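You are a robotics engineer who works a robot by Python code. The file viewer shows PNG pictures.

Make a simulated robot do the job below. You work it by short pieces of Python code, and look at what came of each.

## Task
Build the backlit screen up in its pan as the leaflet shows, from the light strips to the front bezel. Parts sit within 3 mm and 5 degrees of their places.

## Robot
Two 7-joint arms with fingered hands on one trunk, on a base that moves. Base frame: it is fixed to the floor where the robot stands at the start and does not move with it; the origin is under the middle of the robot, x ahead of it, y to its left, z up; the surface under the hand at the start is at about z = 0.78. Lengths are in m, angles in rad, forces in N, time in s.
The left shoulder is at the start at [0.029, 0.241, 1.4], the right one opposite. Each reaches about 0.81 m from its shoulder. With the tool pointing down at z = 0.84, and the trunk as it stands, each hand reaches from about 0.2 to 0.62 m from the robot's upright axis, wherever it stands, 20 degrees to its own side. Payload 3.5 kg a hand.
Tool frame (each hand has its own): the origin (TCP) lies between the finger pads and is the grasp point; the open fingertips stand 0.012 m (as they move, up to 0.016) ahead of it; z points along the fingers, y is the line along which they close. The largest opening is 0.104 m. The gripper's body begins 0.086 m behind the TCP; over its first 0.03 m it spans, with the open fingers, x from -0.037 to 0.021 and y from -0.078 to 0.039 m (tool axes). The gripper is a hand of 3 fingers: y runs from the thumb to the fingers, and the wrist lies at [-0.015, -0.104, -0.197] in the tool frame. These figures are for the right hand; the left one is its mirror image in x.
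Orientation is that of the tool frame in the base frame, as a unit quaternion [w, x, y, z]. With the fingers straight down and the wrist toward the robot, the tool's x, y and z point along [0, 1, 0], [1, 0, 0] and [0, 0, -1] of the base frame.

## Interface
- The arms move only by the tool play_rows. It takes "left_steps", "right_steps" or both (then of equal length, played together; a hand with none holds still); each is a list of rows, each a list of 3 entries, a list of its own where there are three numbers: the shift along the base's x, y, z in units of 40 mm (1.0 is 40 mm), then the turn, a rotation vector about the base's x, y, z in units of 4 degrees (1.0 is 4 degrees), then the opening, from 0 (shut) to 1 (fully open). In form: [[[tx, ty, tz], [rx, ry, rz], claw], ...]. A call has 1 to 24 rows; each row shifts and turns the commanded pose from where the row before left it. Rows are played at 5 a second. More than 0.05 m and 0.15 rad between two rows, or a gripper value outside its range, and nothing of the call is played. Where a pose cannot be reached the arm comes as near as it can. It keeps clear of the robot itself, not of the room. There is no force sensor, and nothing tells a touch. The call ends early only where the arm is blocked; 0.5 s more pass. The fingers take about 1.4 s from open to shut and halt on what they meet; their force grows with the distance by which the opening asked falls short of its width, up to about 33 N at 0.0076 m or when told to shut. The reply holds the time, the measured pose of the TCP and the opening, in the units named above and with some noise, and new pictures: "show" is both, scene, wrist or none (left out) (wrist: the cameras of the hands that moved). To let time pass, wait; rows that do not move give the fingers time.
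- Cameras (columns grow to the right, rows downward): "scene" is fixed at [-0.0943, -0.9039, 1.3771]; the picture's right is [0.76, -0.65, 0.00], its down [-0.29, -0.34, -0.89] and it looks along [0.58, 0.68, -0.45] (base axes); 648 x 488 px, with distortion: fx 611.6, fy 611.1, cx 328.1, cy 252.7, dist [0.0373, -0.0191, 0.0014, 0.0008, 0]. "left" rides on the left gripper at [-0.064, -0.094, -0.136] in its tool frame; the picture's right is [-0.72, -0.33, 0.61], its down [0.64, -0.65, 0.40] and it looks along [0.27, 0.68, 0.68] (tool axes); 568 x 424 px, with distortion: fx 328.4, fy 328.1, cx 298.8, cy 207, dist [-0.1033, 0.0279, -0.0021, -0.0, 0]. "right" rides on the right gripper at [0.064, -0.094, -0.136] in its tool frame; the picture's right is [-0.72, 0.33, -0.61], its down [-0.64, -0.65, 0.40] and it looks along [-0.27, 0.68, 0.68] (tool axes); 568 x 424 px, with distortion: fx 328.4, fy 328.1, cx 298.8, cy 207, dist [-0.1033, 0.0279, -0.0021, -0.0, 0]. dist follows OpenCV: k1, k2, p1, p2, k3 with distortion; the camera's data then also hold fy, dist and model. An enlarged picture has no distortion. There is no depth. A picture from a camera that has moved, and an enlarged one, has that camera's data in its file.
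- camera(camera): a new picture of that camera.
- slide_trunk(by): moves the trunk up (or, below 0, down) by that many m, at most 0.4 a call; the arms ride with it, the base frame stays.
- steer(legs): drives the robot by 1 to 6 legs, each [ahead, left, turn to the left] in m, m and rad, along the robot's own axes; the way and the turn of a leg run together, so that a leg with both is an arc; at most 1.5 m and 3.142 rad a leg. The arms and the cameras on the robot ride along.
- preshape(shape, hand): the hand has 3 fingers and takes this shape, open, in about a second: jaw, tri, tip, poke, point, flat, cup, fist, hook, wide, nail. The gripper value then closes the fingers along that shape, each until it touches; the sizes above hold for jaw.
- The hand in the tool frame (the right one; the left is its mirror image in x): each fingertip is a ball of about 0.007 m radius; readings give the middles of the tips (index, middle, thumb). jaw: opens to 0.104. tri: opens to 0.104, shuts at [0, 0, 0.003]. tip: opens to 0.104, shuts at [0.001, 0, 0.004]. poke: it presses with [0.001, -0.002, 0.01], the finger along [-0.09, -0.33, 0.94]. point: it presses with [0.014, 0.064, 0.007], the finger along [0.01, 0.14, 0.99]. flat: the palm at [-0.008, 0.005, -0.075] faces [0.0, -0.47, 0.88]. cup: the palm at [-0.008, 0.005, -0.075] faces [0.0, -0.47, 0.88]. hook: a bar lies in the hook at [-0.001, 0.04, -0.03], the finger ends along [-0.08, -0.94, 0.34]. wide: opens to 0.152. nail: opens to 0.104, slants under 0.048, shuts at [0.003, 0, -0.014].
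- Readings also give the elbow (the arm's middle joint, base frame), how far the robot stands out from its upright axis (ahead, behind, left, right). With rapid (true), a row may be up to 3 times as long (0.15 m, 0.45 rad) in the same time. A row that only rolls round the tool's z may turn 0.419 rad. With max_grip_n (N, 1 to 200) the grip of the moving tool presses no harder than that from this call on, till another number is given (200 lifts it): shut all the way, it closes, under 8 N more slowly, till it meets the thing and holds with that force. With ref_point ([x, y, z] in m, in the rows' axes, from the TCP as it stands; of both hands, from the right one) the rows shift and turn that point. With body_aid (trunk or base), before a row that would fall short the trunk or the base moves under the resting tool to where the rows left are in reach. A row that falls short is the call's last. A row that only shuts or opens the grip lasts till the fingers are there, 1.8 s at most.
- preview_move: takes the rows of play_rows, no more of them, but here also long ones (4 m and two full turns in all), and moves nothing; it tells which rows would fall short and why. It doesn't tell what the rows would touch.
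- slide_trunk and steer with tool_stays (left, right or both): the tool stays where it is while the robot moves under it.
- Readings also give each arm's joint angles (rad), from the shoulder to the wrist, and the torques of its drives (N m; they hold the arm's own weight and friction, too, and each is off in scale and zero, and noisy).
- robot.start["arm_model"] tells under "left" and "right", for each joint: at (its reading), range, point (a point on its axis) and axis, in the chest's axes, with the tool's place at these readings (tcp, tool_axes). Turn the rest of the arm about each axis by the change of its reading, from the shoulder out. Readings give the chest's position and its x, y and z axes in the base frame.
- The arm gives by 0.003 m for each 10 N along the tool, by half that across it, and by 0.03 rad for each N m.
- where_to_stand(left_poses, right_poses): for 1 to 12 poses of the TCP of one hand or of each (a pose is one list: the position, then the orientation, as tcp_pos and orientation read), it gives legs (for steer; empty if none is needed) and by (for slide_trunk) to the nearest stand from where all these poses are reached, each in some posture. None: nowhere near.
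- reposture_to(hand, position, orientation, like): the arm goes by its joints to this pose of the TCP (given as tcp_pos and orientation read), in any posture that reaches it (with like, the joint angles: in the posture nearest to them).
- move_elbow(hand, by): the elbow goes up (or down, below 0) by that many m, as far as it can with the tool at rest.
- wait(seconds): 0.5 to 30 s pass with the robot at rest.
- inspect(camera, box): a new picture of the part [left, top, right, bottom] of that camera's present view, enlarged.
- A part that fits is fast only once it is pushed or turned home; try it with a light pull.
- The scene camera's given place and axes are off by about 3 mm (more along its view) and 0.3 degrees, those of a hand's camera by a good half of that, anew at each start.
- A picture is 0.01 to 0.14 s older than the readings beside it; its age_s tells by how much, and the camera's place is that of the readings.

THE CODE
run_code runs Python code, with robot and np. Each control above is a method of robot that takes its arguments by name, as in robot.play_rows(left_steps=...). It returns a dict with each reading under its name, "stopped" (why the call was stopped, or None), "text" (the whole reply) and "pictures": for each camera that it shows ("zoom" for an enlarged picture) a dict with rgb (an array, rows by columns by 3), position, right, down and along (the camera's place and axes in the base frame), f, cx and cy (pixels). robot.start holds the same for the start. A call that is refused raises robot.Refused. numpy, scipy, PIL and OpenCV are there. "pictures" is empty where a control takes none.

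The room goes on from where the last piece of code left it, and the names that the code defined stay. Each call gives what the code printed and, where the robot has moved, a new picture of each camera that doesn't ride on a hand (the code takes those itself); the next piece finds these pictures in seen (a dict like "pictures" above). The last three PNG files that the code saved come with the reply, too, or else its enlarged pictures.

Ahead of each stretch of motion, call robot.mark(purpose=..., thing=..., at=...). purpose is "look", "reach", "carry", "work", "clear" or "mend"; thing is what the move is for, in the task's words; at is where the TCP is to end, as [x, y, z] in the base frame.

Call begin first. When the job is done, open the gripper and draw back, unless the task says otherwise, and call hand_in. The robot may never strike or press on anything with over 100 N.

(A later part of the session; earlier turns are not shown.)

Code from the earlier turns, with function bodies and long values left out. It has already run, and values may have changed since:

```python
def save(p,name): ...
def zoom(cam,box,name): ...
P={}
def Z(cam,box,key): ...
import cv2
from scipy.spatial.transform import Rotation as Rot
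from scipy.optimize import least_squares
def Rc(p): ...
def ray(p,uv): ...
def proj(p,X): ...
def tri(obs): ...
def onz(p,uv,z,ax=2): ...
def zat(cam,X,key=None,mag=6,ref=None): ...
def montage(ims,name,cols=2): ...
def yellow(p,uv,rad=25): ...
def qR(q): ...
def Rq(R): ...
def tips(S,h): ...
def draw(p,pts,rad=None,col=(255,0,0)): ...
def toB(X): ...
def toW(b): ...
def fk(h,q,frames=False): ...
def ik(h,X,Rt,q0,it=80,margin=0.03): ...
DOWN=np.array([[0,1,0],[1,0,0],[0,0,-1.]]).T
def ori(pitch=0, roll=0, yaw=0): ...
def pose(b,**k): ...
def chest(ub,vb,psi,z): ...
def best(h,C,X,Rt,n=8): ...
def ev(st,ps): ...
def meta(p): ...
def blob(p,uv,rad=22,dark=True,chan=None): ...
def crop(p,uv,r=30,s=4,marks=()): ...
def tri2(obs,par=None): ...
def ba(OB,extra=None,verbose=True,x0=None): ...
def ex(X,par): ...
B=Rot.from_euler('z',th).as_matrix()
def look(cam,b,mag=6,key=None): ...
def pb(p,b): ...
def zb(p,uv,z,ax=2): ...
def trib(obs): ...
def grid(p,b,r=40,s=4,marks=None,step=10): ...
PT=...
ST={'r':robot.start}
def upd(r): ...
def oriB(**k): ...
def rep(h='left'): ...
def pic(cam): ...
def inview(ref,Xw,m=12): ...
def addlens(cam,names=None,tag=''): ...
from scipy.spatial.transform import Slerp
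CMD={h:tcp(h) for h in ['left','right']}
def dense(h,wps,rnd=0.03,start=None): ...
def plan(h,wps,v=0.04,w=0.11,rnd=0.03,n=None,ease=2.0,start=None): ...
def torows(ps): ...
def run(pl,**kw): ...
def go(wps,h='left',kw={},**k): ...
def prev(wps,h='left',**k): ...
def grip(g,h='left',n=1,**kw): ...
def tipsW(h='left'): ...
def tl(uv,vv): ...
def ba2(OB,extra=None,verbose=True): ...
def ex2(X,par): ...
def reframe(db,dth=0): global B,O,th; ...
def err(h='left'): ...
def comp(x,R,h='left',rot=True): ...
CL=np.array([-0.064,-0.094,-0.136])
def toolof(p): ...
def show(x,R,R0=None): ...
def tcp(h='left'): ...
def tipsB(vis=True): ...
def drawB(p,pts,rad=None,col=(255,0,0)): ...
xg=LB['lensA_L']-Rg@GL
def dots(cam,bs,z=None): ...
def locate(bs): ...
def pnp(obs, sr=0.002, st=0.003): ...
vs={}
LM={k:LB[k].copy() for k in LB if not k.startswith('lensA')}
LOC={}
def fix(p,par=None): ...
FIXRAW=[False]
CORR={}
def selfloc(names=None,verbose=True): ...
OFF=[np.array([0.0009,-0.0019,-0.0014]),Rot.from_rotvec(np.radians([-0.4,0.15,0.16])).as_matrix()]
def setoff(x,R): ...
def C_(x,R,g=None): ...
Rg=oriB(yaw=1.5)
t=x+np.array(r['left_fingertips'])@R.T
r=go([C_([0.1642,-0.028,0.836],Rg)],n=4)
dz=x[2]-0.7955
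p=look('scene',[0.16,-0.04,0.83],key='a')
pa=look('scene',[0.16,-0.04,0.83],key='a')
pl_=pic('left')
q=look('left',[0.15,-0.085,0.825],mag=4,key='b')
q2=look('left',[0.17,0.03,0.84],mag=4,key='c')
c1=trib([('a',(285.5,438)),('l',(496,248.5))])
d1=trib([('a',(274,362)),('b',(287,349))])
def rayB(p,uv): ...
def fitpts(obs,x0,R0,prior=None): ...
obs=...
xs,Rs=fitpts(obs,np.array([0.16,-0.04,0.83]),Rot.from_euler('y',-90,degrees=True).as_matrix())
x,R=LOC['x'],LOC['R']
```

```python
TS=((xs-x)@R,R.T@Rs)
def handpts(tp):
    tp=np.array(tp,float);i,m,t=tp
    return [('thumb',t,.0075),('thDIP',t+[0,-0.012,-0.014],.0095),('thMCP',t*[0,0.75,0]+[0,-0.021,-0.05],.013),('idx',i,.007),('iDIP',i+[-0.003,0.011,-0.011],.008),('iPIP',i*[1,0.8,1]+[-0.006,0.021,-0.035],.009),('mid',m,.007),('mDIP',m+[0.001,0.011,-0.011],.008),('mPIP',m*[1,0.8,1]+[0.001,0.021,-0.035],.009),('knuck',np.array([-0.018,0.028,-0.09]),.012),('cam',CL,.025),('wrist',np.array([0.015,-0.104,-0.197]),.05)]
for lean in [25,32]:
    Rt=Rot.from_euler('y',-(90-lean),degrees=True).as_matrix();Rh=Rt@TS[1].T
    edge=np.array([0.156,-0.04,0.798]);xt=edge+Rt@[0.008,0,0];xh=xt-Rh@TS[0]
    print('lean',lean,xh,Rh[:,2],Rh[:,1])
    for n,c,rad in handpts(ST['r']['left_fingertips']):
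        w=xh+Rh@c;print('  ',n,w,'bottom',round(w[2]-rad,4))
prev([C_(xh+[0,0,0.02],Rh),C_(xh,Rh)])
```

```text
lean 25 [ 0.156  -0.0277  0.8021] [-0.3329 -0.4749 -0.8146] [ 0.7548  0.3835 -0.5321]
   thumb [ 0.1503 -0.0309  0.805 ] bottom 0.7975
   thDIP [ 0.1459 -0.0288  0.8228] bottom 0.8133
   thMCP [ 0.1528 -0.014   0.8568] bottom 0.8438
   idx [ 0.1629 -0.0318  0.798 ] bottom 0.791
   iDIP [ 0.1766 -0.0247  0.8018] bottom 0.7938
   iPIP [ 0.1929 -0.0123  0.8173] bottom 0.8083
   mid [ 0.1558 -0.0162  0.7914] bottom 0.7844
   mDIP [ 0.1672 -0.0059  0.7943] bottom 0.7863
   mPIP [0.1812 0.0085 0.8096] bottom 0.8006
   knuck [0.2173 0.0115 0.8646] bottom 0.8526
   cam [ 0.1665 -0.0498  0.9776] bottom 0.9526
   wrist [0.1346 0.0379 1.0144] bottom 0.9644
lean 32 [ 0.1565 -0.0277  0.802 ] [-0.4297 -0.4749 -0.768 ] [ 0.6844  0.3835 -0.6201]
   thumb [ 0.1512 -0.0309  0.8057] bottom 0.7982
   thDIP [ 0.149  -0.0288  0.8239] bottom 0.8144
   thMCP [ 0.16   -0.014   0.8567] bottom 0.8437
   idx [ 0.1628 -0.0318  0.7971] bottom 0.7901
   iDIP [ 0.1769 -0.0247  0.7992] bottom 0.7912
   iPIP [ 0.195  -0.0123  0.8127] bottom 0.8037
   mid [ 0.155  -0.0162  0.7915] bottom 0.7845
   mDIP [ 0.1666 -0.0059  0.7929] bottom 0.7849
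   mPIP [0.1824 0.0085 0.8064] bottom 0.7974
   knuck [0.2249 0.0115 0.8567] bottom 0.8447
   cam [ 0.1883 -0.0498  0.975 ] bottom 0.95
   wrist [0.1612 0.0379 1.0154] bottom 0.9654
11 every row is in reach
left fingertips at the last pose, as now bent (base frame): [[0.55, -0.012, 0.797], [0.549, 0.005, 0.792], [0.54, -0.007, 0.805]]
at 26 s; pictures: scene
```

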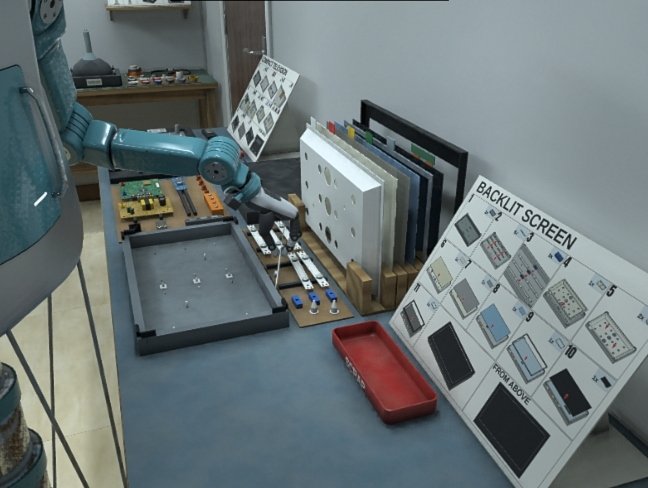

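```python
edge=np.array([0.156,-0.047,0.798]);xt=edge+Rt@[0.008,0,0];xh=xt-Rh@TS[0]
setoff(LOC['x'],LOC['R'])
robot.mark(purpose='mend',thing='first light strip',at=[float(a) for a in toW(xh)])
r=go([C_(xh+[0.002,0,0.022],Rh)],w=0.09)
x,R=selfloc();print(r['left_fingertips'])
xs=x+R@TS[0];Rs=R@TS[1];print(xs,Rs)
SC=np.array([(a,b,0) for a in(-0.008,0.008) for b in(-0.08,0.08)]+[(0,-0.065,0),(0,0.065,0),(0,-0.045,0.0068),(0,0.045,0.0068)])
p=look('scene',xs,key='a');q=pic('left');P['l']=q
montage([drawB(p,xs+SC@Rs.T),drawB(q,xs+SC@Rs.T)],'m1.png')
```

```text
left rows 12 t 29.1 at [ 0.1591 -0.0328  0.825 ] err mm [ 1.32 -0.37 -0.85] deg [0.13 0.19 0.38] w 0.0071 q [-0.01  0.6   0.32  1.34  0.73 -1.42  0.72]
loc 2 [0.01 0.01] [ 0.1596 -0.0335  0.825 ] [-20.79  34.48  32.23] vs cmd [ 1.81 -1.08 -0.83]
[[-0.0062, 0.0058, 0.003], [0.0111, 0.0081, 0.0038], [-0.0004, -0.0068, 0.0009]]
[ 0.1634 -0.0459  0.8277] [[ 0.5301 -0.0031 -0.8479]
 [-0.0008  1.     -0.0042]
 [ 0.8479  0.0029  0.5301]]
at 29 s; pictures: scene, m1.png
```

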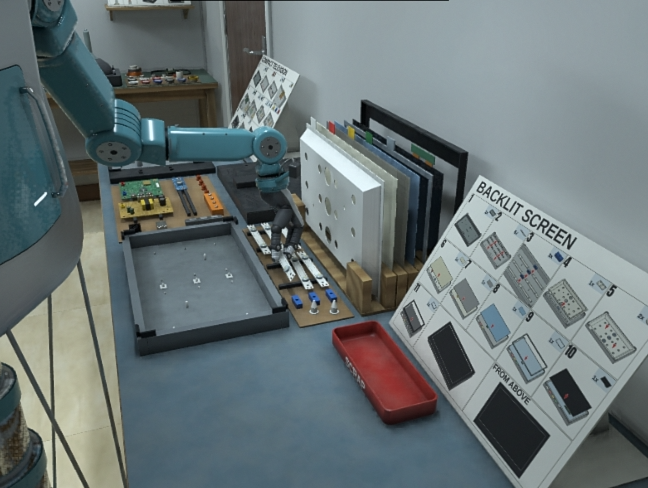

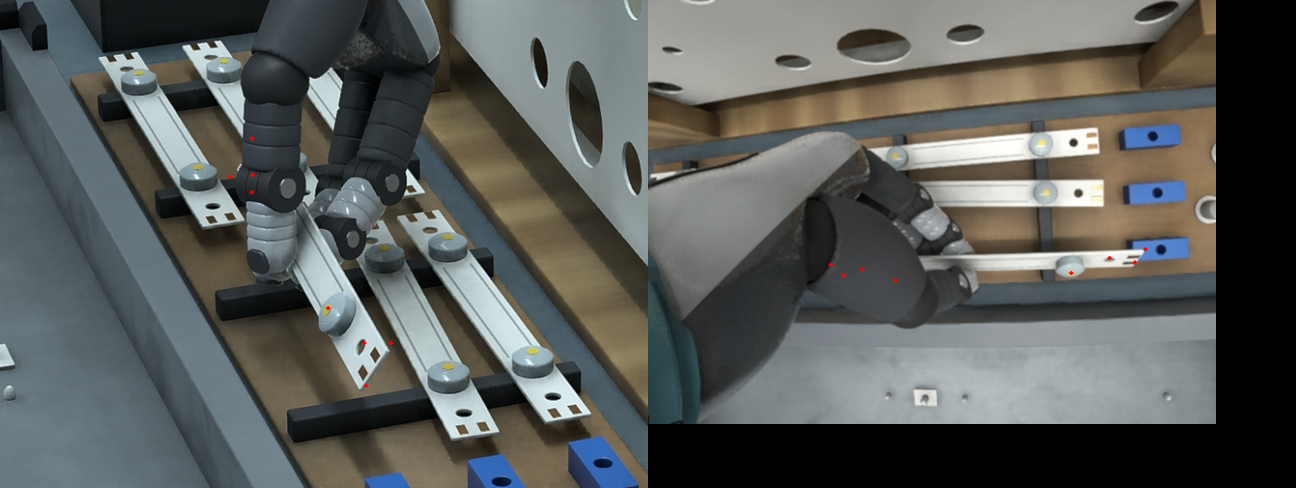

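```python
setoff(x,R)
r=go([C_(xh+[0.001,0,0.0005],Rh)],n=4)
r=go([C_(xh+[0.003,0,0.004],Rh,0.15)],n=4,ease=0.5)
print(r['left_fingertips'])
p=look('scene',[0.165,-0.04,0.80],key='a');q=look('left',[0.165,-0.06,0.80],mag=2,key='b')
montage([p,q],'m1.png')
```

```text
left rows 4 t 30.4 at [ 0.1569 -0.0338  0.8049] err mm [ 1.21 -0.19  1.59] deg [ 0.34 -0.09  0.4 ] w 0.0062 q [ 0.    0.57  0.3   1.27  0.71 -1.35  0.69]
left rows 4 t 31.7 at [ 0.158  -0.035   0.8073] err mm [ 0.35 -1.41  0.48] deg [-0.06 -0.01  0.4 ] w 0.0148 q [ 0.01  0.58  0.3   1.27  0.72 -1.36  0.68]
[[-0.0053, 0.0106, 0.0039], [0.0099, 0.0104, 0.0013], [0.0, -0.0107, 0.0011]]
at 32 s; pictures: scene, m1.png
```

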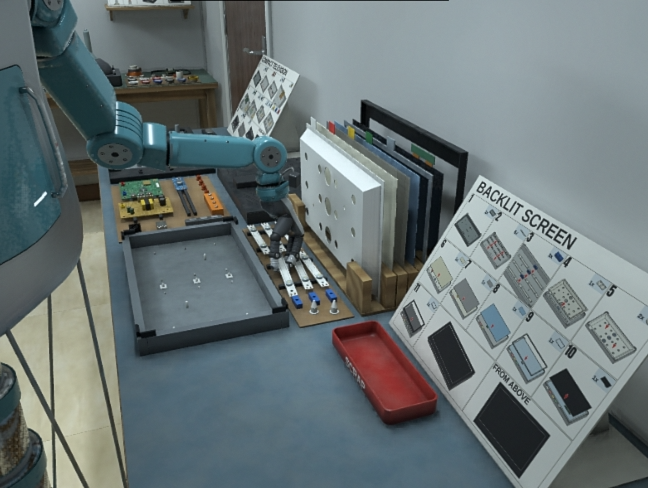

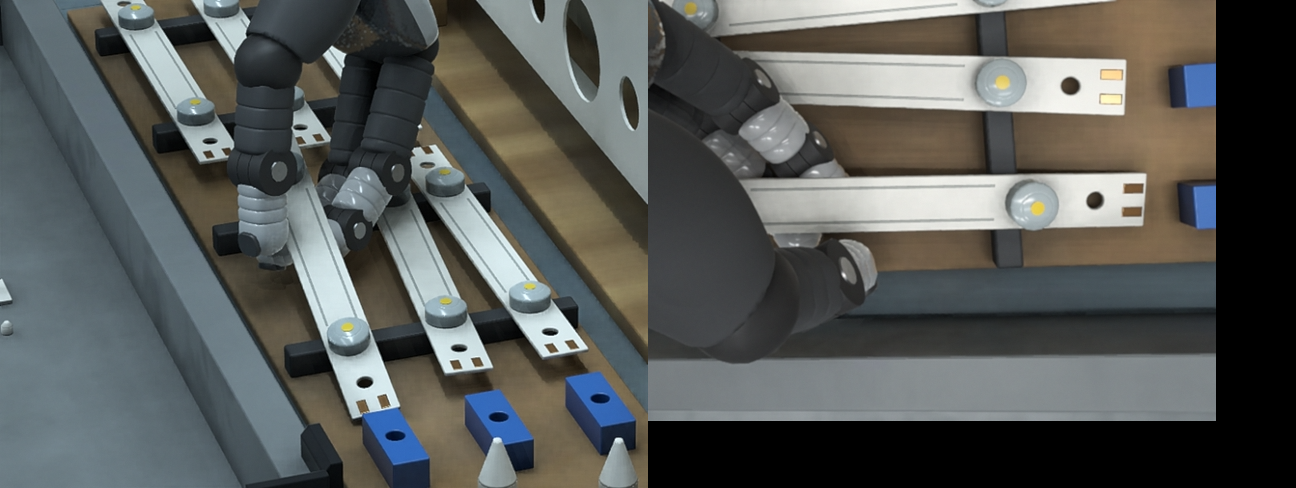

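```python
x,R=selfloc(['lensC_R','lensC_L'])
d=dots('scene',[[0.163,-0.093,0.80]])[0];dl=dots('left',[[0.163,-0.093,0.80]])[0];print(trib([d,dl]))
obs=[(d[0],d[1],(0,-0.045,0.0068)),(dl[0],dl[1],(0,-0.045,0.0068)),('b',(1095-648,200),(0,-0.065,0)),('b',(1146-648,173),(0.008,-0.08,0)),('b',(1143-648,225),(-0.008,-0.08,0)),('a',(364,382),(0,-0.065,0)),('a',(352,418),(-0.008,-0.08,0))]
xs,Rs=fitpts(obs,np.array([0.16,-0.05,0.80]),np.eye(3));print(xs,np.degrees(Rot.from_matrix(Rs).as_rotvec()))
# edge fitting against a wire model
from scipy.ndimage import map_coordinates,gaussian_filter
def edgeobs(p,A,Bp,n=12,rng=8,thr=6,pol=0,sig=0.8,chan=None):
    if 'g' not in p or p.get('gk')!=(sig,chan):
        im=p['rgb'].astype(float);p['g']=gaussian_filter(im,(sig,sig,0));p['gk']=(sig,chan)
    g=p['g'];H,W=g.shape[:2];out=[];q=fix(p)
    ts=(np.arange(n)+0.5)/n;Xs=toW(np.array(A)[None]+ts[:,None]*(np.array(Bp)-np.array(A))[None]);dX=(Xs[-1]-Xs[0]) if n>1 else toW(Bp)-toW(A);dX=dX/np.linalg.norm(dX)*1e-4
    for t,Xw in zip(ts,Xs):
        if (Xw-q['position'])@q['along']<0.02:continue
        a=proj(q,Xw);tt=proj(q,Xw+dX)-a;tt/=np.linalg.norm(tt);nn=np.array([-tt[1],tt[0]])
        if not(rng+3<a[0]<W-rng-3 and rng+3<a[1]<H-rng-3):continue
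        s=np.arange(-rng,rng+0.01,0.25);pr=np.zeros((len(s),3))
        for k in(-2,-1,0,1,2):
            c=a+k*tt+s[:,None]*nn
            for ch in range(3):pr[:,ch]+=map_coordinates(g[...,ch],[c[:,1],c[:,0]],order=1)/5
        dv=np.gradient(pr,0.25,axis=0);m=np.linalg.norm(dv,axis=1)/1.732 if pol==0 else pol*dv.mean(1)
        m=gaussian_filter(m,1.5);i=m.argmax()
        if m[i]<thr or i<2 or i>len(s)-3:continue
        j0=i;j1=i
        while j0>0 and m[j0-1]>0.6*m[i]:j0-=1
        while j1<len(s)-1 and m[j1+1]>0.6*m[i]:j1+=1
        w=m[j0:j1+1]-0.6*m[i];out.append((t,a+nn*(w*s[j0:j1+1]).sum()/w.sum()))
    return out
def fitedges(items,x0,R0,prior=(0.01,)*3+(0.1,)*3,iters=(10,4,3),pts=(),name=None,sig=0.00015):
    # items: (pic, A, B, n[, pol]) in model coordinates
    x,R=np.array(x0,float),R0;prior=np.array(prior)
    for rng in iters:
        Os,Ds,As,Ts,dbg=[],[],[],[],[]
        for k,it in enumerate(items):
            p,A,Bp,n=it[:4];p=P[p] if isinstance(p,str) else p;A=np.array(A,float);Bp=np.array(Bp,float)
            for t,uv in edgeobs(p,x+R@A,x+R@Bp,n,rng,pol=it[4] if len(it)>4 else 0,thr=it[5] if len(it)>5 else 4):
                o,d=rayB(p,uv);Os.append(o);Ds.append(d);As.append(A+t*(Bp-A));Ts.append((Bp-A)/np.linalg.norm(Bp-A));dbg.append((k,p,uv))
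        Os,Ds,As,Ts=map(np.array,(Os,Ds,As,Ts));pr=[rayB(p,uv)+(np.array(m,float),) for p,uv,m in pts]
        def f(z):
            Rn=Rot.from_rotvec(z[3:]).as_matrix()@R0;xn=x0+z[:3];N=np.cross(Ds,Ts@Rn.T);N/=np.linalg.norm(N,axis=1)[:,None]
            o=[((As@Rn.T+xn-Os)*N).sum(1)/sig]+[np.cross(xn+Rn@m-o_,d_)/0.0001 for o_,d_,m in pr]
            return np.concatenate(o+[z/prior])
        z0=np.r_[x-x0,Rot.from_matrix(R@R0.T).as_rotvec()]
        s=least_squares(f,z0,loss='cauchy',f_scale=2 if rng<6 else 6,x_scale=1e-3);x=x0+s.x[:3];R=Rot.from_rotvec(s.x[3:]).as_matrix()@R0
    res=s.fun[:len(Os)]*sig*1000;ks=np.array([d[0] for d in dbg])
    FE.update(dbg=dbg,res=res,items=items,x=x,R=R,cov=np.sqrt(np.diag(np.linalg.pinv(s.jac.T@s.jac))))
    print('edges',[(k,int((ks==k).sum()),float(np.median(res[ks==k]).round(2))) for k in range(len(items)) if (ks==k).any()],'mad',np.median(np.abs(res)).round(2),'sd',(FE['cov']*1000).round(2))
    return x,R
FE={}
def fedraw():
    ims={}
    for it in FE['items']:
        p=P[it[0]] if isinstance(it[0],str) else it[0];im=ims.setdefault(id(p),p['rgb'].copy())
        uv=pb(p,FE['x']+np.linspace(it[1],it[2],12)@FE['R'].T)
        if np.abs(uv).max()<20000:cv2.polylines(im,[(uv*16).astype(np.int32)],False,(255,0,0),1,cv2.LINE_AA,4)
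    for (k,p,uv),e in zip(FE['dbg'],FE['res']):cv2.circle(ims[id(p)],(int(uv[0]*16),int(uv[1]*16)),28,(0,255,0) if abs(e)<0.4 else (255,0,255),-1,cv2.LINE_AA,4)
    return list(ims.values())
it=[(k,(s_*0.008,-0.035,0),(s_*0.008,0.0,0),8) for k in 'ab' for s_ in(-1,1)]+[(k,(s_*0.008,-0.078,0),(s_*0.008,-0.056,0),5) for k in 'ab' for s_ in(-1,1)]
xs,Rs=fitedges(it,xs,Rs,pts=obs[:3]);print(xs,np.degrees(Rot.from_matrix(Rs).as_rotvec()))
for n,c,rad in handpts(ST['r']['left_fingertips']):
    w=x+R@c;print('  ',n,w,(w-xs)@Rs)
montage(fedraw(),'m1.png')
```

```text
loc 2 [0.09 0.08] [ 0.1593 -0.0355  0.8072] [-21.21  34.3   32.14] vs cmd [ 1.63 -1.86  0.35]
(array([ 0.1636, -0.0932,  0.8007]), array([0.0634, 0.0634]))
fit res mm [0.07 0.15 0.75 0.77 0.32 0.54 1.13]
[ 0.1674 -0.0478  0.8037] [12.1539 -5.5623 -4.6388]
edges [(0, 8, -0.06), (1, 8, 0.06), (2, 8, -0.02), (3, 8, 0.03), (4, 5, -0.16), (5, 5, 0.05), (6, 5, -0.05), (7, 5, 0.14)] mad 0.05 sd [ 0.04  0.11  0.18  4.16 12.06  2.75]
[ 0.166  -0.0473  0.8054] [10.8936 -9.3104 -3.9771]
   thumb [ 0.1515 -0.0401  0.813 ] [-0.0137  0.0078  0.0084]
   thDIP [ 0.1492 -0.038   0.8312] [-0.0134  0.0132  0.026 ]
   thMCP [ 0.1606 -0.0227  0.8636] [0.0016 0.0351 0.0528]
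   idx [ 0.1681 -0.0374  0.7985] [ 0.0001  0.0085 -0.0088]
   iDIP [ 0.1821 -0.0303  0.8007] [ 0.0136  0.0166 -0.0104]
   iPIP [ 0.1994 -0.0181  0.8148] [ 0.0318  0.0322 -0.0019]
   mid [ 0.16   -0.0243  0.7981] [-0.009   0.0209 -0.0102]
   mDIP [ 0.1717 -0.014   0.7996] [ 0.0018  0.0319 -0.0126]
   mPIP [0.1873 0.0006 0.8132] [ 0.0181  0.0496 -0.0048]
   knuck [0.2273 0.0042 0.862 ] [0.0647 0.0647 0.0352]
   cam [ 0.1904 -0.057   0.9804] [0.0518 0.0258 0.1672]
   wrist [0.1627 0.0308 1.0204] [0.0233 0.1179 0.1946]
at 32 s; pictures: m1.png
```

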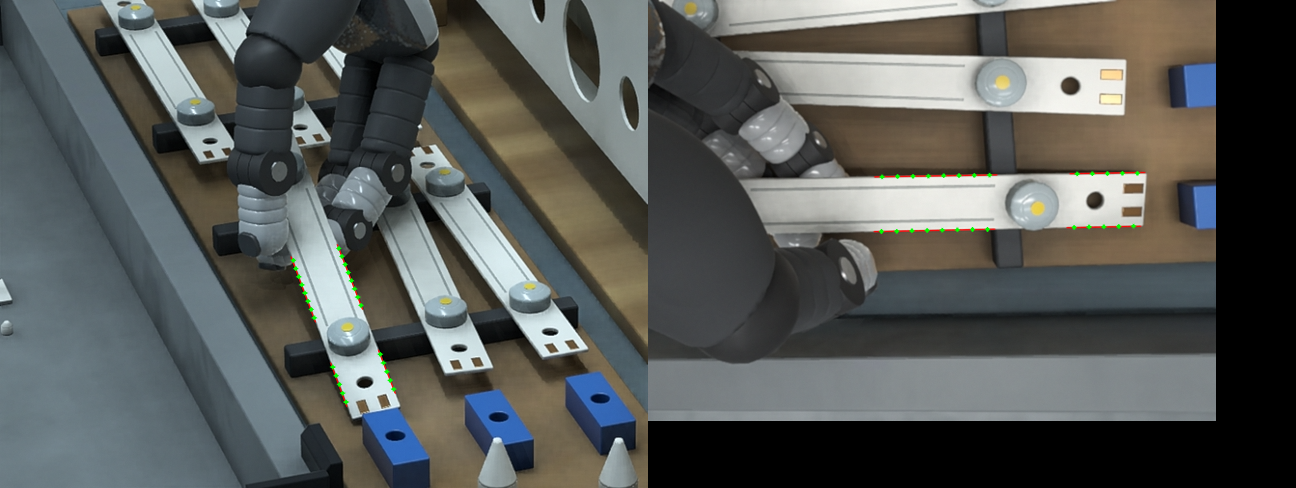

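```python
setoff(x,R)
R1=oriB(pitch=-6,yaw=-3);it_=np.array([-0.0055,0.0125,0.004])
x1=np.array([0.175,-0.040,0.7955])-R1@it_;print(x1)
tp=[it_,[0.0105,0.0125,0.004],[0,-0.0135,0.003]]
Rm=Slerp([0,1],Rot.from_matrix([R,R1]))([0.5]).as_matrix()[0];xm=np.array([0.171,-0.039,0.7975])-Rm@it_
for xx,RR in[(xm,Rm),(x1,R1)]:
    print([(n,(xx+RR@c).round(4).tolist()) for n,c,rad in handpts(tp)[:8]])
r=go([C_(xm,Rm,0.14),C_(x1,R1,0.13)],w=0.08,rnd=0.05)
x,R=selfloc(['lensC_R','lensC_L','lensF_L','lensF_R','lensE_L','lensD_L']);print(r['left_fingertips'])
p=look('scene',[0.165,-0.04,0.80],key='a');q=look('left',[0.165,-0.06,0.80],mag=2,key='b')
montage([p,q],'m1.png')
```

```text
[ 0.1633 -0.0339  0.8008]
[('thumb', [0.1462, -0.0391, 0.8071]), ('thDIP', [0.1398, -0.0385, 0.8244]), ('thMCP', [0.147, -0.0311, 0.8624]), ('idx', [0.171, -0.039, 0.7975]), ('iDIP', [0.1853, -0.0371, 0.804]), ('iPIP', [0.2005, -0.0331, 0.8239]), ('mid', [0.1666, -0.0238, 0.7954]), ('mDIP', [0.1798, -0.0181, 0.8014])]
[('thumb', [0.1496, -0.0332, 0.7992]), ('thDIP', [0.1391, -0.0326, 0.8144]), ('thMCP', [0.1376, -0.0325, 0.8538]), ('idx', [0.175, -0.04, 0.7955]), ('iDIP', [0.1869, -0.0436, 0.8053]), ('iPIP', [0.1967, -0.0471, 0.8284]), ('mid', [0.1758, -0.024, 0.7955]), ('mDIP', [0.188, -0.0237, 0.8053])]
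left rows 13 t 35.2 at [ 0.1627 -0.035   0.8007] err mm [ 1.03 -3.02  0.29] deg [-0.18  0.17  0.12] w 0.014 q [-0.28  0.58  0.18  1.62  0.42 -0.88  0.39]
loc 3 [0.01 0.02 0.01] [ 0.1627 -0.0344  0.8013] [ 0.02  6.24 -3.49] vs cmd [ 0.99 -2.34  0.83]
[[-0.0063, 0.014, 0.0045], [0.0107, 0.0139, 0.0039], [-0.001, -0.0155, 0.0034]]
at 35 s; pictures: scene, m1.png
```

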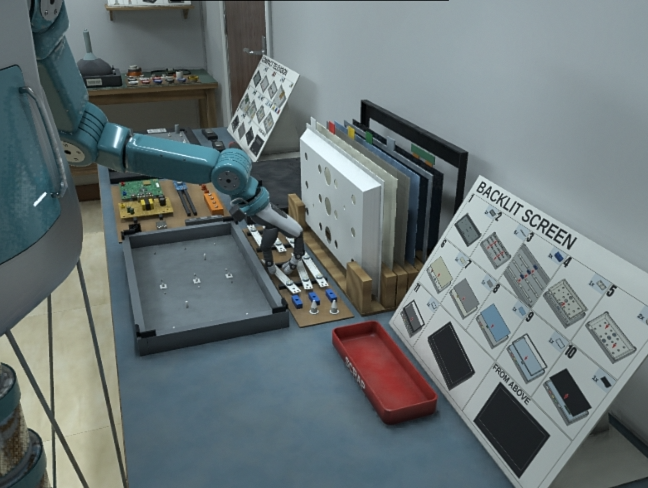

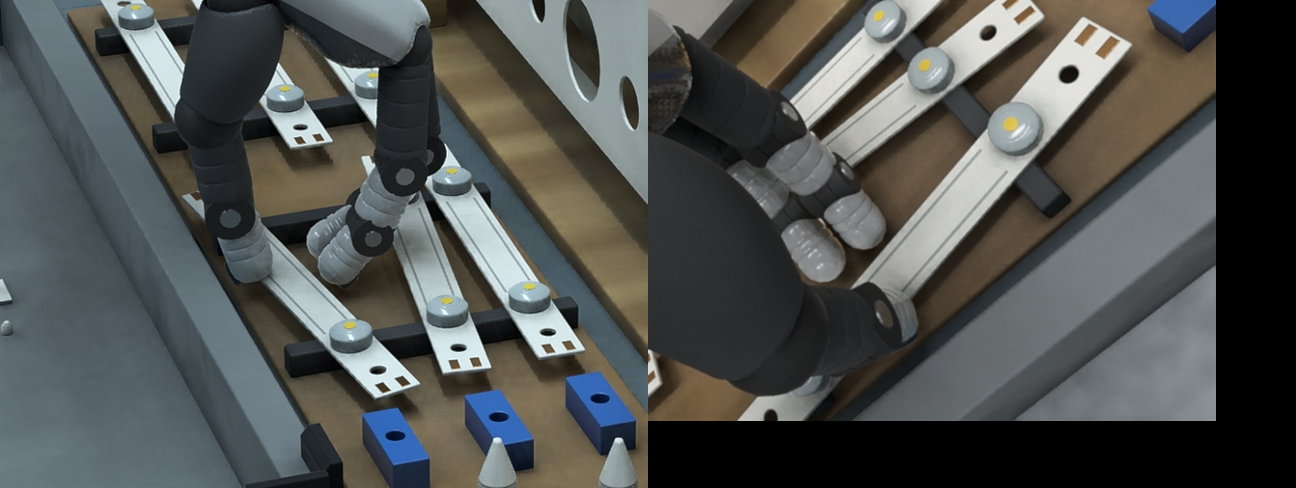

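```python
A=locate([[0.151,0.003,0.7997],[0.165,-0.087,0.7997],[0.1992,-0.0859,0.7997],[0.208,0.004,0.7997]])
print(ST['r']['left_joint torques'])
tB=x+np.array(r['left_fingertips'])@R.T;print(tB)
p=look('scene',[0.155,-0.02,0.80],key='a');q=look('left',[0.15,0.0,0.795],mag=4,key='b')
montage([grid(p,[0.155,-0.02,0.80],r=100,s=3,marks=[]),q],'m1.png')
```

```text
unseen
both [ 0.1649 -0.0917  0.8003] [0.07 0.07] d [-0.11 -4.7   0.64]
both [ 0.2    -0.0855  0.7998] [0.07 0.07] d [0.84 0.36 0.1 ]
unseen
[1.5, 7.8, 3.54, 2.59, -0.36, 0.39, -0.07]
[[ 0.1757 -0.0415  0.7953]
 [ 0.1767 -0.0245  0.7958]
 [ 0.1468 -0.0344  0.7996]]
at 35 s; pictures: m1.png
```

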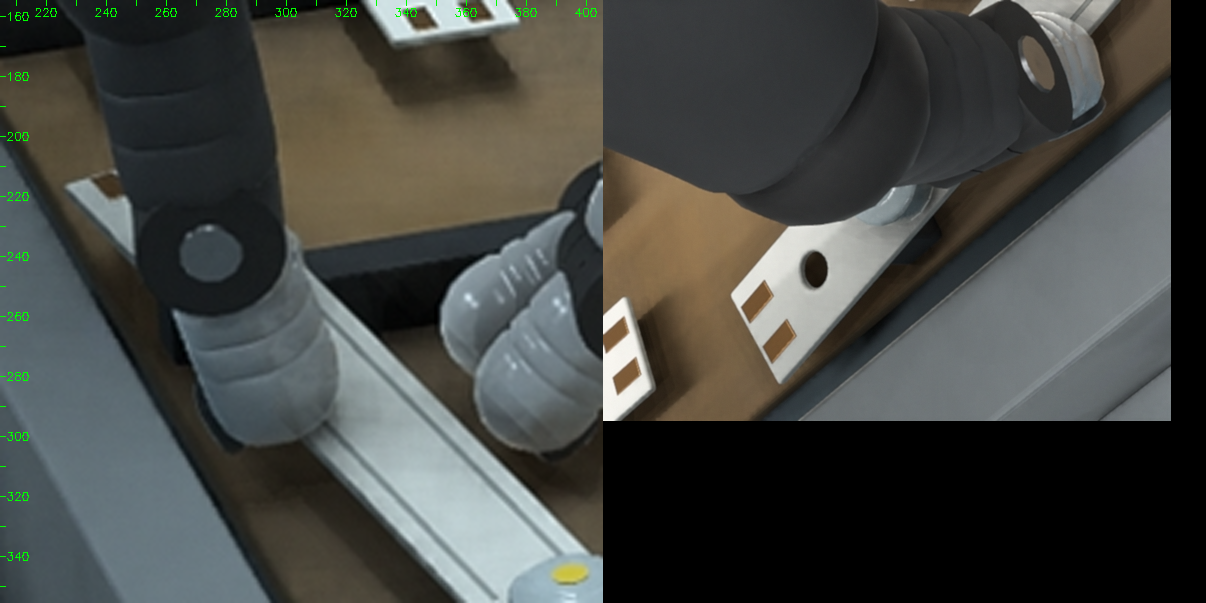

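```python
print(zb('b',(816-603,270),0.7929))
x0,R0=CMD['left']
r=go([(x0+[0.008,0,-0.0003],R0)],n=4,ease=1)
x,R=selfloc(['lensC_R','lensC_L','lensF_L','lensF_R','lensE_L','lensD_L'])
A=locate([[0.159,-0.003,0.7997],[0.171,-0.0917,0.7997],[0.2,-0.0859,0.7997],[0.208,0.004,0.7997]])
p=look('scene',[0.165,-0.04,0.80],key='a');q=look('left',[0.165,-0.03,0.80],mag=1.6,key='b')
montage([p,q],'m1.png')
```

```text
[0.1501 0.0175 0.7929]
left rows 4 t 36.2 at [ 0.1688 -0.0324  0.8009] err mm [-0.9  -0.36  0.75] deg [-0.04  0.09  0.11] w 0.0151 q [-0.26  0.58  0.17  1.59  0.43 -0.87  0.38]
loc 2 [0.03 0.03] [ 0.1699 -0.0332  0.8001] [ 0.1   6.16 -3.44] vs cmd [ 0.24 -1.14  0.01]
unseen
both [ 0.1712 -0.0896  0.7999] [0.07 0.07] d [0.23 2.15 0.24]
both [ 0.2    -0.0856  0.7999] [0. 0.] d [-0.01  0.33  0.22]
unseen
at 36 s; pictures: scene, m1.png
```

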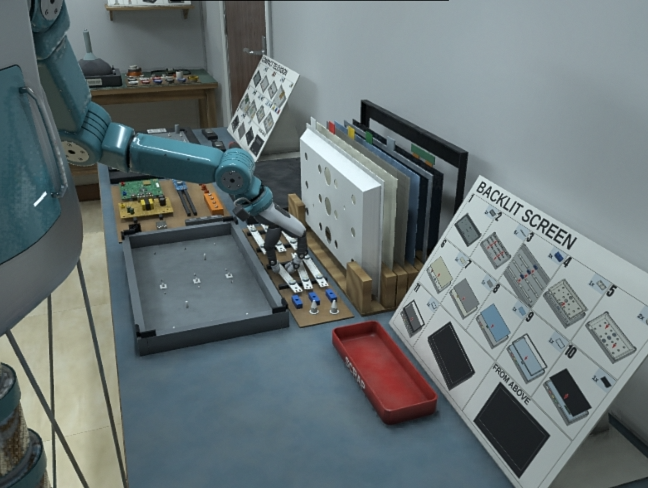

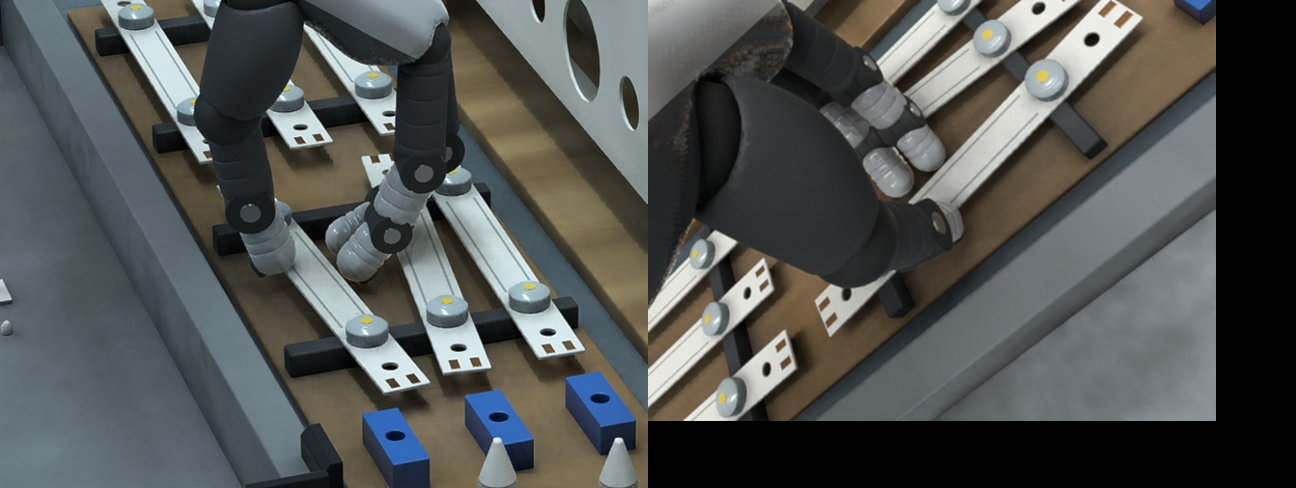

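```python
hl=blob(P['b'],(846-648,294),12);hl=zb('b',hl,0.7929);dR=A[1];print(hl)
dv=hl[:2]-dR[:2];dv/=np.linalg.norm(dv);cs=dR[:2]+dv*0.045;yaw=np.degrees(np.arctan2(-dv[0],dv[1]));print(cs,yaw)
Rg=oriB(pitch=1.5,yaw=yaw);xg=np.r_[cs,0.7959]-Rg@[0.001,0.0003,0]
OFF[0]=np.array([0.0003,-0.0013,-0.0003]);OFF[1]=R@CMD['left'][1].T
robot.mark(purpose='reach',thing='first light strip',at=[float(a) for a in toW(xg)])
r=go([C_(x+[-0.001,0,0.005],R,0.16),C_(xg+[0,0,0.009],Rg,0.19),C_(xg+[0,0,0.001],Rg,0.19)],rnd=0.004,v=0.007,ease=1)
LM['lensB_R']=np.array([0.2,-0.0856,0.7997])
x,R=selfloc();print(r['left_fingertips'],xg)
A=locate([[0.161,-0.0,0.7997],[0.171,-0.0896,0.7997]])
t=x+np.array(r['left_fingertips'])@R.T
p=look('scene',t.mean(0),key='a');q=look('left',t.mean(0),mag=4,key='b')
montage([grid(p,t.mean(0),r=110,s=3,marks=[]),q],'m1.png')
```

```text
Traceback (most recent call last):
  File "code51", line 2, in <module>
    hl=blob(P['b'],(846-648,294),12);hl=zb('b',hl,0.7929);dR=A[1];print(hl)
                                        ~~^^^^^^^^^^^^^^^
  File "code18", line 9, in zb
    o,d=ray(fix(p),uv);o=toB(o);d=d@B;return o+d*(z-o[ax])/d[ax]
        ~~~^^^^^^^^^^^
  File "code8", line 8, in ray
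    u,v=uv
    ^^^
TypeError: cannot unpack non-iterable NoneType object
at 36 s; pictures: none, as the robot has not moved
```

```python
hl=zb('b',(846-648,294),0.7929);print(hl)
q=look('left',hl,key='c');uv=blob(q,pb(q,hl),45);print(uv)
if uv is not None:hl=zb(q,uv,0.7929)
dR=A[1];print(hl)
dv=hl[:2]-dR[:2];print(np.linalg.norm(dv));dv/=np.linalg.norm(dv);cs=dR[:2]+dv*0.045;yaw=np.degrees(np.arctan2(-dv[0],dv[1]));print(cs,yaw)
assert 3<yaw<10
Rg=oriB(pitch=1.5,yaw=yaw);xg=np.r_[cs,0.7959]-Rg@[0.001,0.0003,0]
OFF[0]=np.array([0.0003,-0.0013,-0.0003]);OFF[1]=R@CMD['left'][1].T
robot.mark(purpose='reach',thing='first light strip',at=[float(a) for a in toW(xg)])
r=go([C_(x+[-0.001,0,0.005],R,0.16),C_(xg+[0,0,0.009],Rg,0.19),C_(xg+[0,0,0.001],Rg,0.19)],rnd=0.004,v=0.007,ease=1)
LM['lensB_R']=np.array([0.2,-0.0856,0.7997])
x,R=selfloc();print(r['left_fingertips'],xg)
A=locate([[0.161,-0.0,0.7997],[0.171,-0.0896,0.7997]])
t=x+np.array(r['left_fingertips'])@R.T
p=look('scene',t.mean(0),key='a');q=look('left',t.mean(0),mag=4,key='b')
montage([grid(p,t.mean(0),r=110,s=3,marks=[]),q],'m1.png')
```

```text
[0.1627 0.0203 0.7929]
None
[0.1627 0.0203 0.7929]
0.1102124600834941
[ 0.1678 -0.0447] 4.420886625311272
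left rows 5 t 37.4 at [ 0.1678 -0.0457  0.7967] err mm [ 0.58 -1.33 -0.45] deg [-0.16 -0.03  0.13] w 0.0203 q [-0.28  0.4   0.23  1.66  0.12 -0.8   0.55]
loc 5 [0.07 0.01 0.02 0.04 0.07] [ 0.1674 -0.0463  0.7965] [-0.01 -1.64  4.35] vs cmd [ 0.15 -1.89 -0.73]
[[-0.0066, 0.0162, 0.0039], [0.0113, 0.0162, 0.0029], [0.0004, -0.0168, 0.0029]] [ 0.1675 -0.0457  0.7959]
scene [0.1647 0.0002 0.7997] d [3.66 0.22 0.  ]
both [ 0.1714 -0.0899  0.7999] [0.02 0.02] d [ 0.44 -0.32  0.2 ]
at 37 s; pictures: scene, m1.png
```

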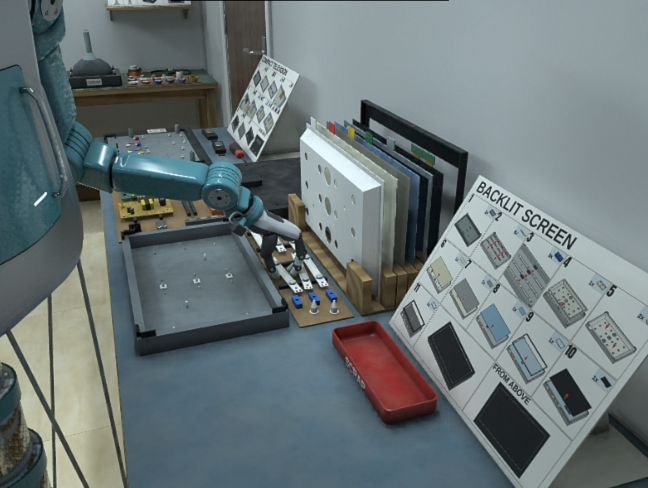

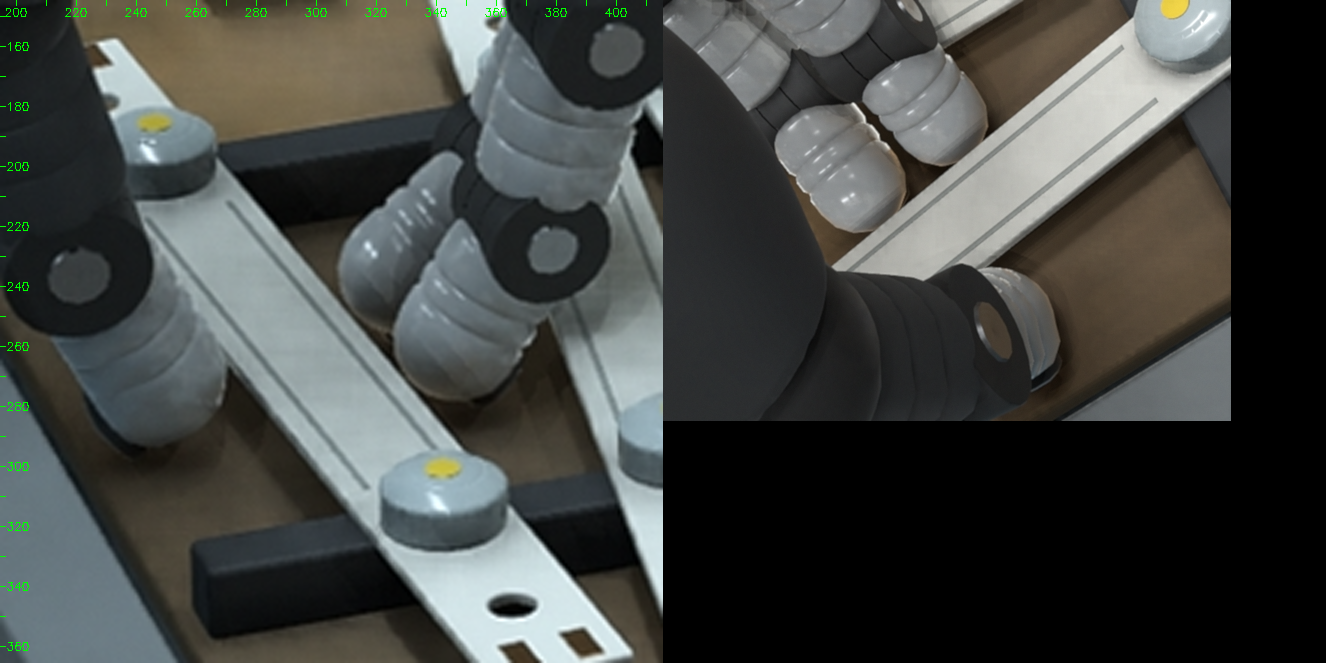

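```python
x0,R0=CMD['left']
r=run({'left':[(x0,R0,0.19),(x0+[0.0003,0,-0.0005],R0,0.19),(x0+[0.0003,0,-0.0005],R0,0.0)]},max_grip_n=1);print(r['left_fingertips'])
def stripfit(x0,R0,key='s'):
    pa=look('scene',x0,key=key+'a');pl=look('left',x0+R0@[0,-0.045,0],mag=2.5,key=key+'l');pts=[]
    for e in(-1,1):
        m=np.array([0,e*0.045,0.0068]);b=x0+R0@m
        for cam in('scene','left'):
            if cam=='left' and not inview(pic('left'),toW(b)):continue
            d=dots(cam,[b])[0]
            if d and not(cam=='left' and e==1):pts.append((d[0],d[1],m))
    it=[(k,(s_*0.008,-0.078,0),(s_*0.008,-0.056,0),6) for k in (pa,pl) for s_ in(-1,1)]+[(pl,(s_*0.008,-0.035,0),(s_*0.008,-0.015,0),6) for s_ in(-1,1)]+[(pl,(-0.007,-0.08,0),(0.007,-0.08,0),5)]
    if len(pts)>=2:x0,R0=fitpts(pts,x0,R0,prior=[0.003]*3+[0.05,0.1,0.05])
    xs,Rs=fitedges(it,x0,R0,pts=pts,prior=(0.003,)*3+(0.05,0.3,0.05));print('strip',xs,np.degrees(Rot.from_matrix(Rs).as_rotvec()).round(2),len(pts));return xs,Rs
x,R=selfloc();xs,Rs=stripfit(np.r_[cs,0.7929],Rot.from_euler('z',yaw,degrees=True).as_matrix())
montage(fedraw(),'m1.png')
```

```text
left rows 2 t 38.5 at [ 0.169  -0.0459  0.7973] err mm [ 1.49 -1.53  0.64] deg [-0.14 -0.01  0.15] w 0.0143 q [-0.28  0.4   0.23  1.65  0.12 -0.81  0.55]
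[[-0.0076, 0.0144, 0.0037], [0.0101, 0.0138, 0.0042], [0.0001, -0.0165, 0.0027]]
loc 5 [0.07 0.03 0.02 0.02 0.08] [ 0.1683 -0.0468  0.7961] [ 0.04 -1.59  4.34] vs cmd [ 0.79 -2.42 -0.56]
fit res mm [0.03 0.03 0.  ]
edges [(0, 6, 0.08), (1, 6, 0.06), (2, 6, -0.01), (3, 6, -0.06), (4, 6, -0.02), (5, 6, 0.01), (6, 5, 0.03)] mad 0.04 sd [0.07 0.06 0.08 1.71 5.52 1.23]
strip [ 0.1691 -0.0453  0.793 ] [ 0.12 -0.85  4.6 ] 3
at 38 s; pictures: scene, m1.png
```

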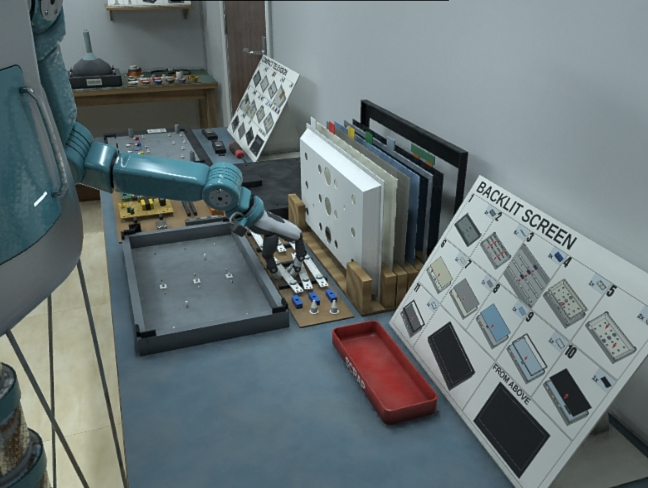

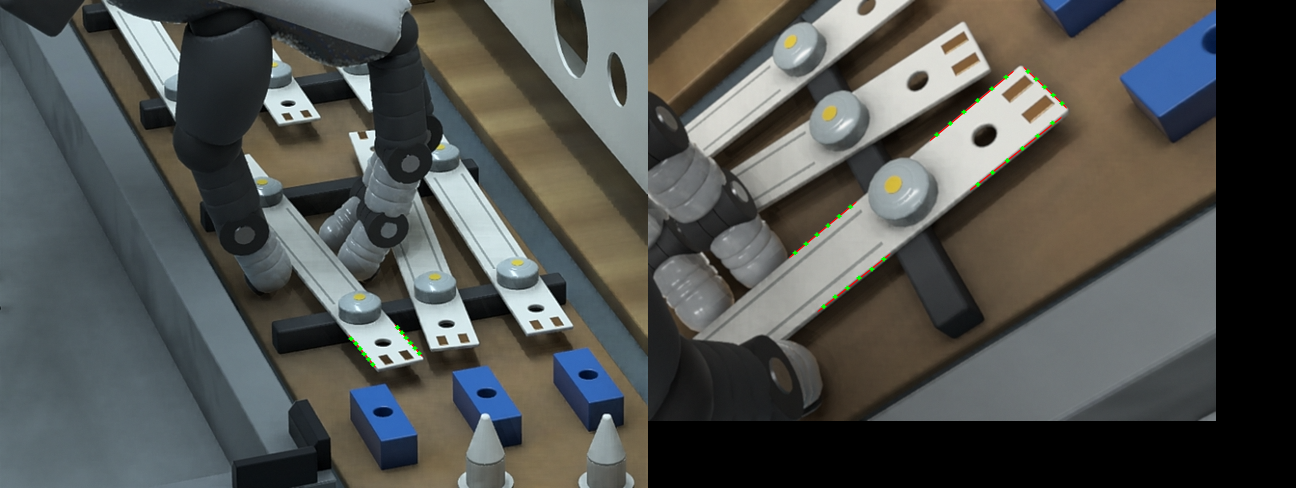

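```python
def inhand(x,R,xs,Rs):
    T_=((xs-x)@R,R.T@Rs);print('   in hand mm',(T_[0]*1000).round(2),'deg',np.degrees(Rot.from_matrix(DOWN@T_[1]).as_rotvec()).round(2));return T_
TS=inhand(x,R,xs,Rs)
robot.mark(purpose='carry',thing='first light strip',at=[float(a) for a in toW([-0.065,-0.092,0.80])])
x0,R0=CMD['left'];r=go([(x0+[0,0,0.0045],R0)],n=1)
for i in range(2):
    x,R=selfloc();xs,Rs=stripfit(x+R@TS[0],R@TS[1]);TS=inhand(x,R,xs,Rs);print(ST['r']['time'],ST['r']['left_grip_width'],ST['r']['left_fingertips'])
    if i==0:im=fedraw();upd(robot.wait(seconds=1.0))
montage(im+fedraw(),'m1.png')
```

```text
in hand mm [1.44 0.78 3.1 ] deg [0.11 0.74 0.26]
left rows 1 t 39.2 at [ 0.1684 -0.0463  0.7995] err mm [ 0.84 -1.9  -1.73] deg [-0.09  0.08  0.15] w 0.0134 q [-0.29  0.4   0.23  1.67  0.12 -0.82  0.55]
loc 5 [0.08 0.02 0.03 0.02 0.09] [ 0.1676 -0.0466  0.7996] [ 0.08 -1.54  4.35] vs cmd [ 0.08 -2.24 -1.55]
fit res mm [0.02 0.02 0.  ]
edges [(0, 6, 0.23), (1, 6, 0.12), (2, 6, -0.13), (3, 6, -0.1), (4, 6, -0.06), (5, 6, -0.01), (6, 5, 0.02)] mad 0.1 sd [0.07 0.06 0.08 1.76 6.07 1.34]
strip [ 0.1682 -0.0451  0.7961] [ 0.24 -0.44  4.34] 3
   in hand mm [1.47 0.61 3.56] deg [ 0.2   1.09 -0.01]
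39.2 0.0134 [[-0.0063, 0.0137, 0.0039], [0.0101, 0.0138, 0.0042], [0.0001, -0.0165, 0.0027]]
loc 6 [0.09 0.04 0.09 0.13 0.02 0.06] [ 0.1679 -0.0467  0.8001] [ 0.03 -1.6   4.27] vs cmd [ 0.38 -2.29 -1.12]
fit res mm [0.03 0.03 0.  ]
edges [(0, 6, 0.16), (1, 6, 0.0), (2, 6, -0.1), (3, 6, -0.04), (4, 6, -0.02), (5, 6, 0.02), (6, 5, 0.02)] mad 0.03 sd [0.07 0.06 0.08 1.74 5.58 1.27]
strip [ 0.1685 -0.0452  0.7966] [ 0.23 -0.4   4.35] 3
   in hand mm [1.48 0.61 3.54] deg [0.25 1.2  0.08]
40.2 0.0134 [[-0.0063, 0.0137, 0.0039], [0.0101, 0.0138, 0.0042], [0.0001, -0.0165, 0.0027]]
at 40 s; pictures: scene, m1.png
```

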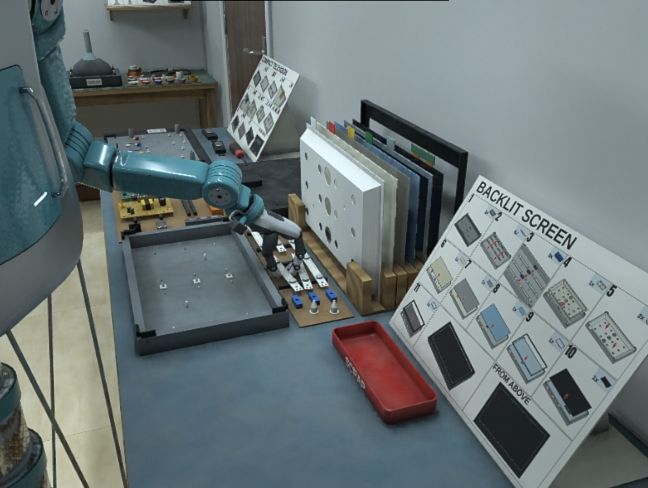

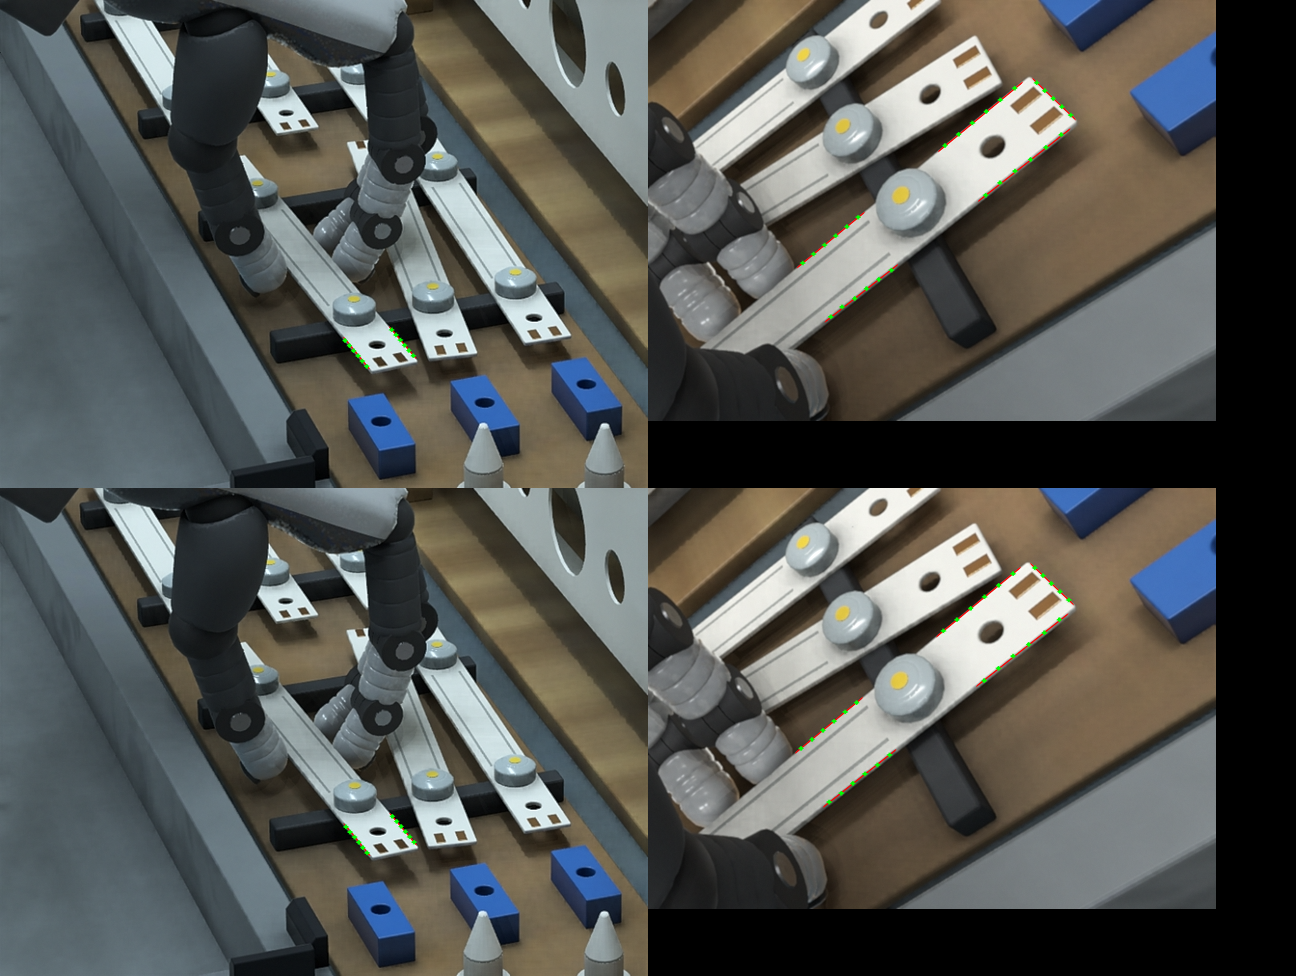

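```python
FIXRAW[0]=True
for k,v in vs.items():CORR[k]=pnp(v)[3]
FIXRAW[0]=False
for k,(a,b) in PT.items():print(k,*trib([('pin_'+k+'scene',a),('pin_'+k+'left',b)]))
print('pad',[trib([('pin_midscene',a),('L_mid',(b[0],b[1]-421))])[0] for a,b in [((289,259.5),(253,656)),((324,254),(233,610)),((332,276),(304,592)),((297,281.5),(326,639))]])
def padedges(p,u,z=0.7842,a=0.0058,b=0.0078,n=5):
    c=[(u-a,-b,z),(u+a,-b,z),(u+a,b,z),(u-a,b,z)]
    return [(p,c[i],c[(i+1)%4],n) for i in range(4)]
ps=look('scene',[0,0,0.784],key='S_pads');P['L_pan']['cam']='left'
it=sum([padedges(p,u) for p in (ps,'L_pan') for u in(-0.065,0,0.065)],[])+padedges('L_mid',0)
xp,Rp=fitedges(it,np.zeros(3),np.eye(3),prior=(0.003,)*3+(0.0003,0.0003,0.01),iters=(4,3));print(xp,np.degrees(Rot.from_matrix(Rp).as_rotvec()))
montage(fedraw(),'m1.png',3)
```

```text
mid [-0.0002 -0.0002  0.7912] [0.0721 0.0721]
midL [-0.      0.0268  0.787 ] [0.0667 0.0667]
midR [-0.0002 -0.0272  0.7868] [0.0167 0.0167]
farL [0.0649 0.1569 0.7869] [0.1676 0.1676]
nearL [-0.0651  0.1575  0.7861] [0.0458 0.0458]
postL [0.0324 0.0917 0.7956] [0.1333 0.1333]
pad [array([-0.0063,  0.0075,  0.7845]), array([0.0054, 0.0075, 0.7844]), array([ 0.0055, -0.008 ,  0.7841]), array([-0.0061, -0.0081,  0.7842])]
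edges [(0, 5, -0.1), (1, 5, 0.09), (2, 5, -0.13), (3, 5, -0.39), (4, 5, -0.14), (5, 5, 0.03), (6, 5, -0.1), (7, 5, -0.39), (8, 5, -0.16), (9, 5, -0.01), (10, 3, -0.07), (11, 5, -0.33), (12, 5, -0.01), (13, 5, -0.15), (14, 5, -0.08), (15, 5, 0.08), (16, 5, -0.05), (17, 5, -0.31), (18, 5, -0.04), (19, 5, 0.19), (20, 5, -0.08), (21, 5, -0.5), (22, 5, -0.19), (23, 5, 0.28), (24, 5, -0.11), (25, 5, 0.05), (26, 5, -0.02), (27, 5, -0.23)] mad 0.12 sd [0.22 0.24 0.05 0.31 0.28 0.57]
[-0.0001 -0.0001  0.0002] [ 0.0044  0.0013 -0.0357]
at 40 s; pictures: m1.png
```

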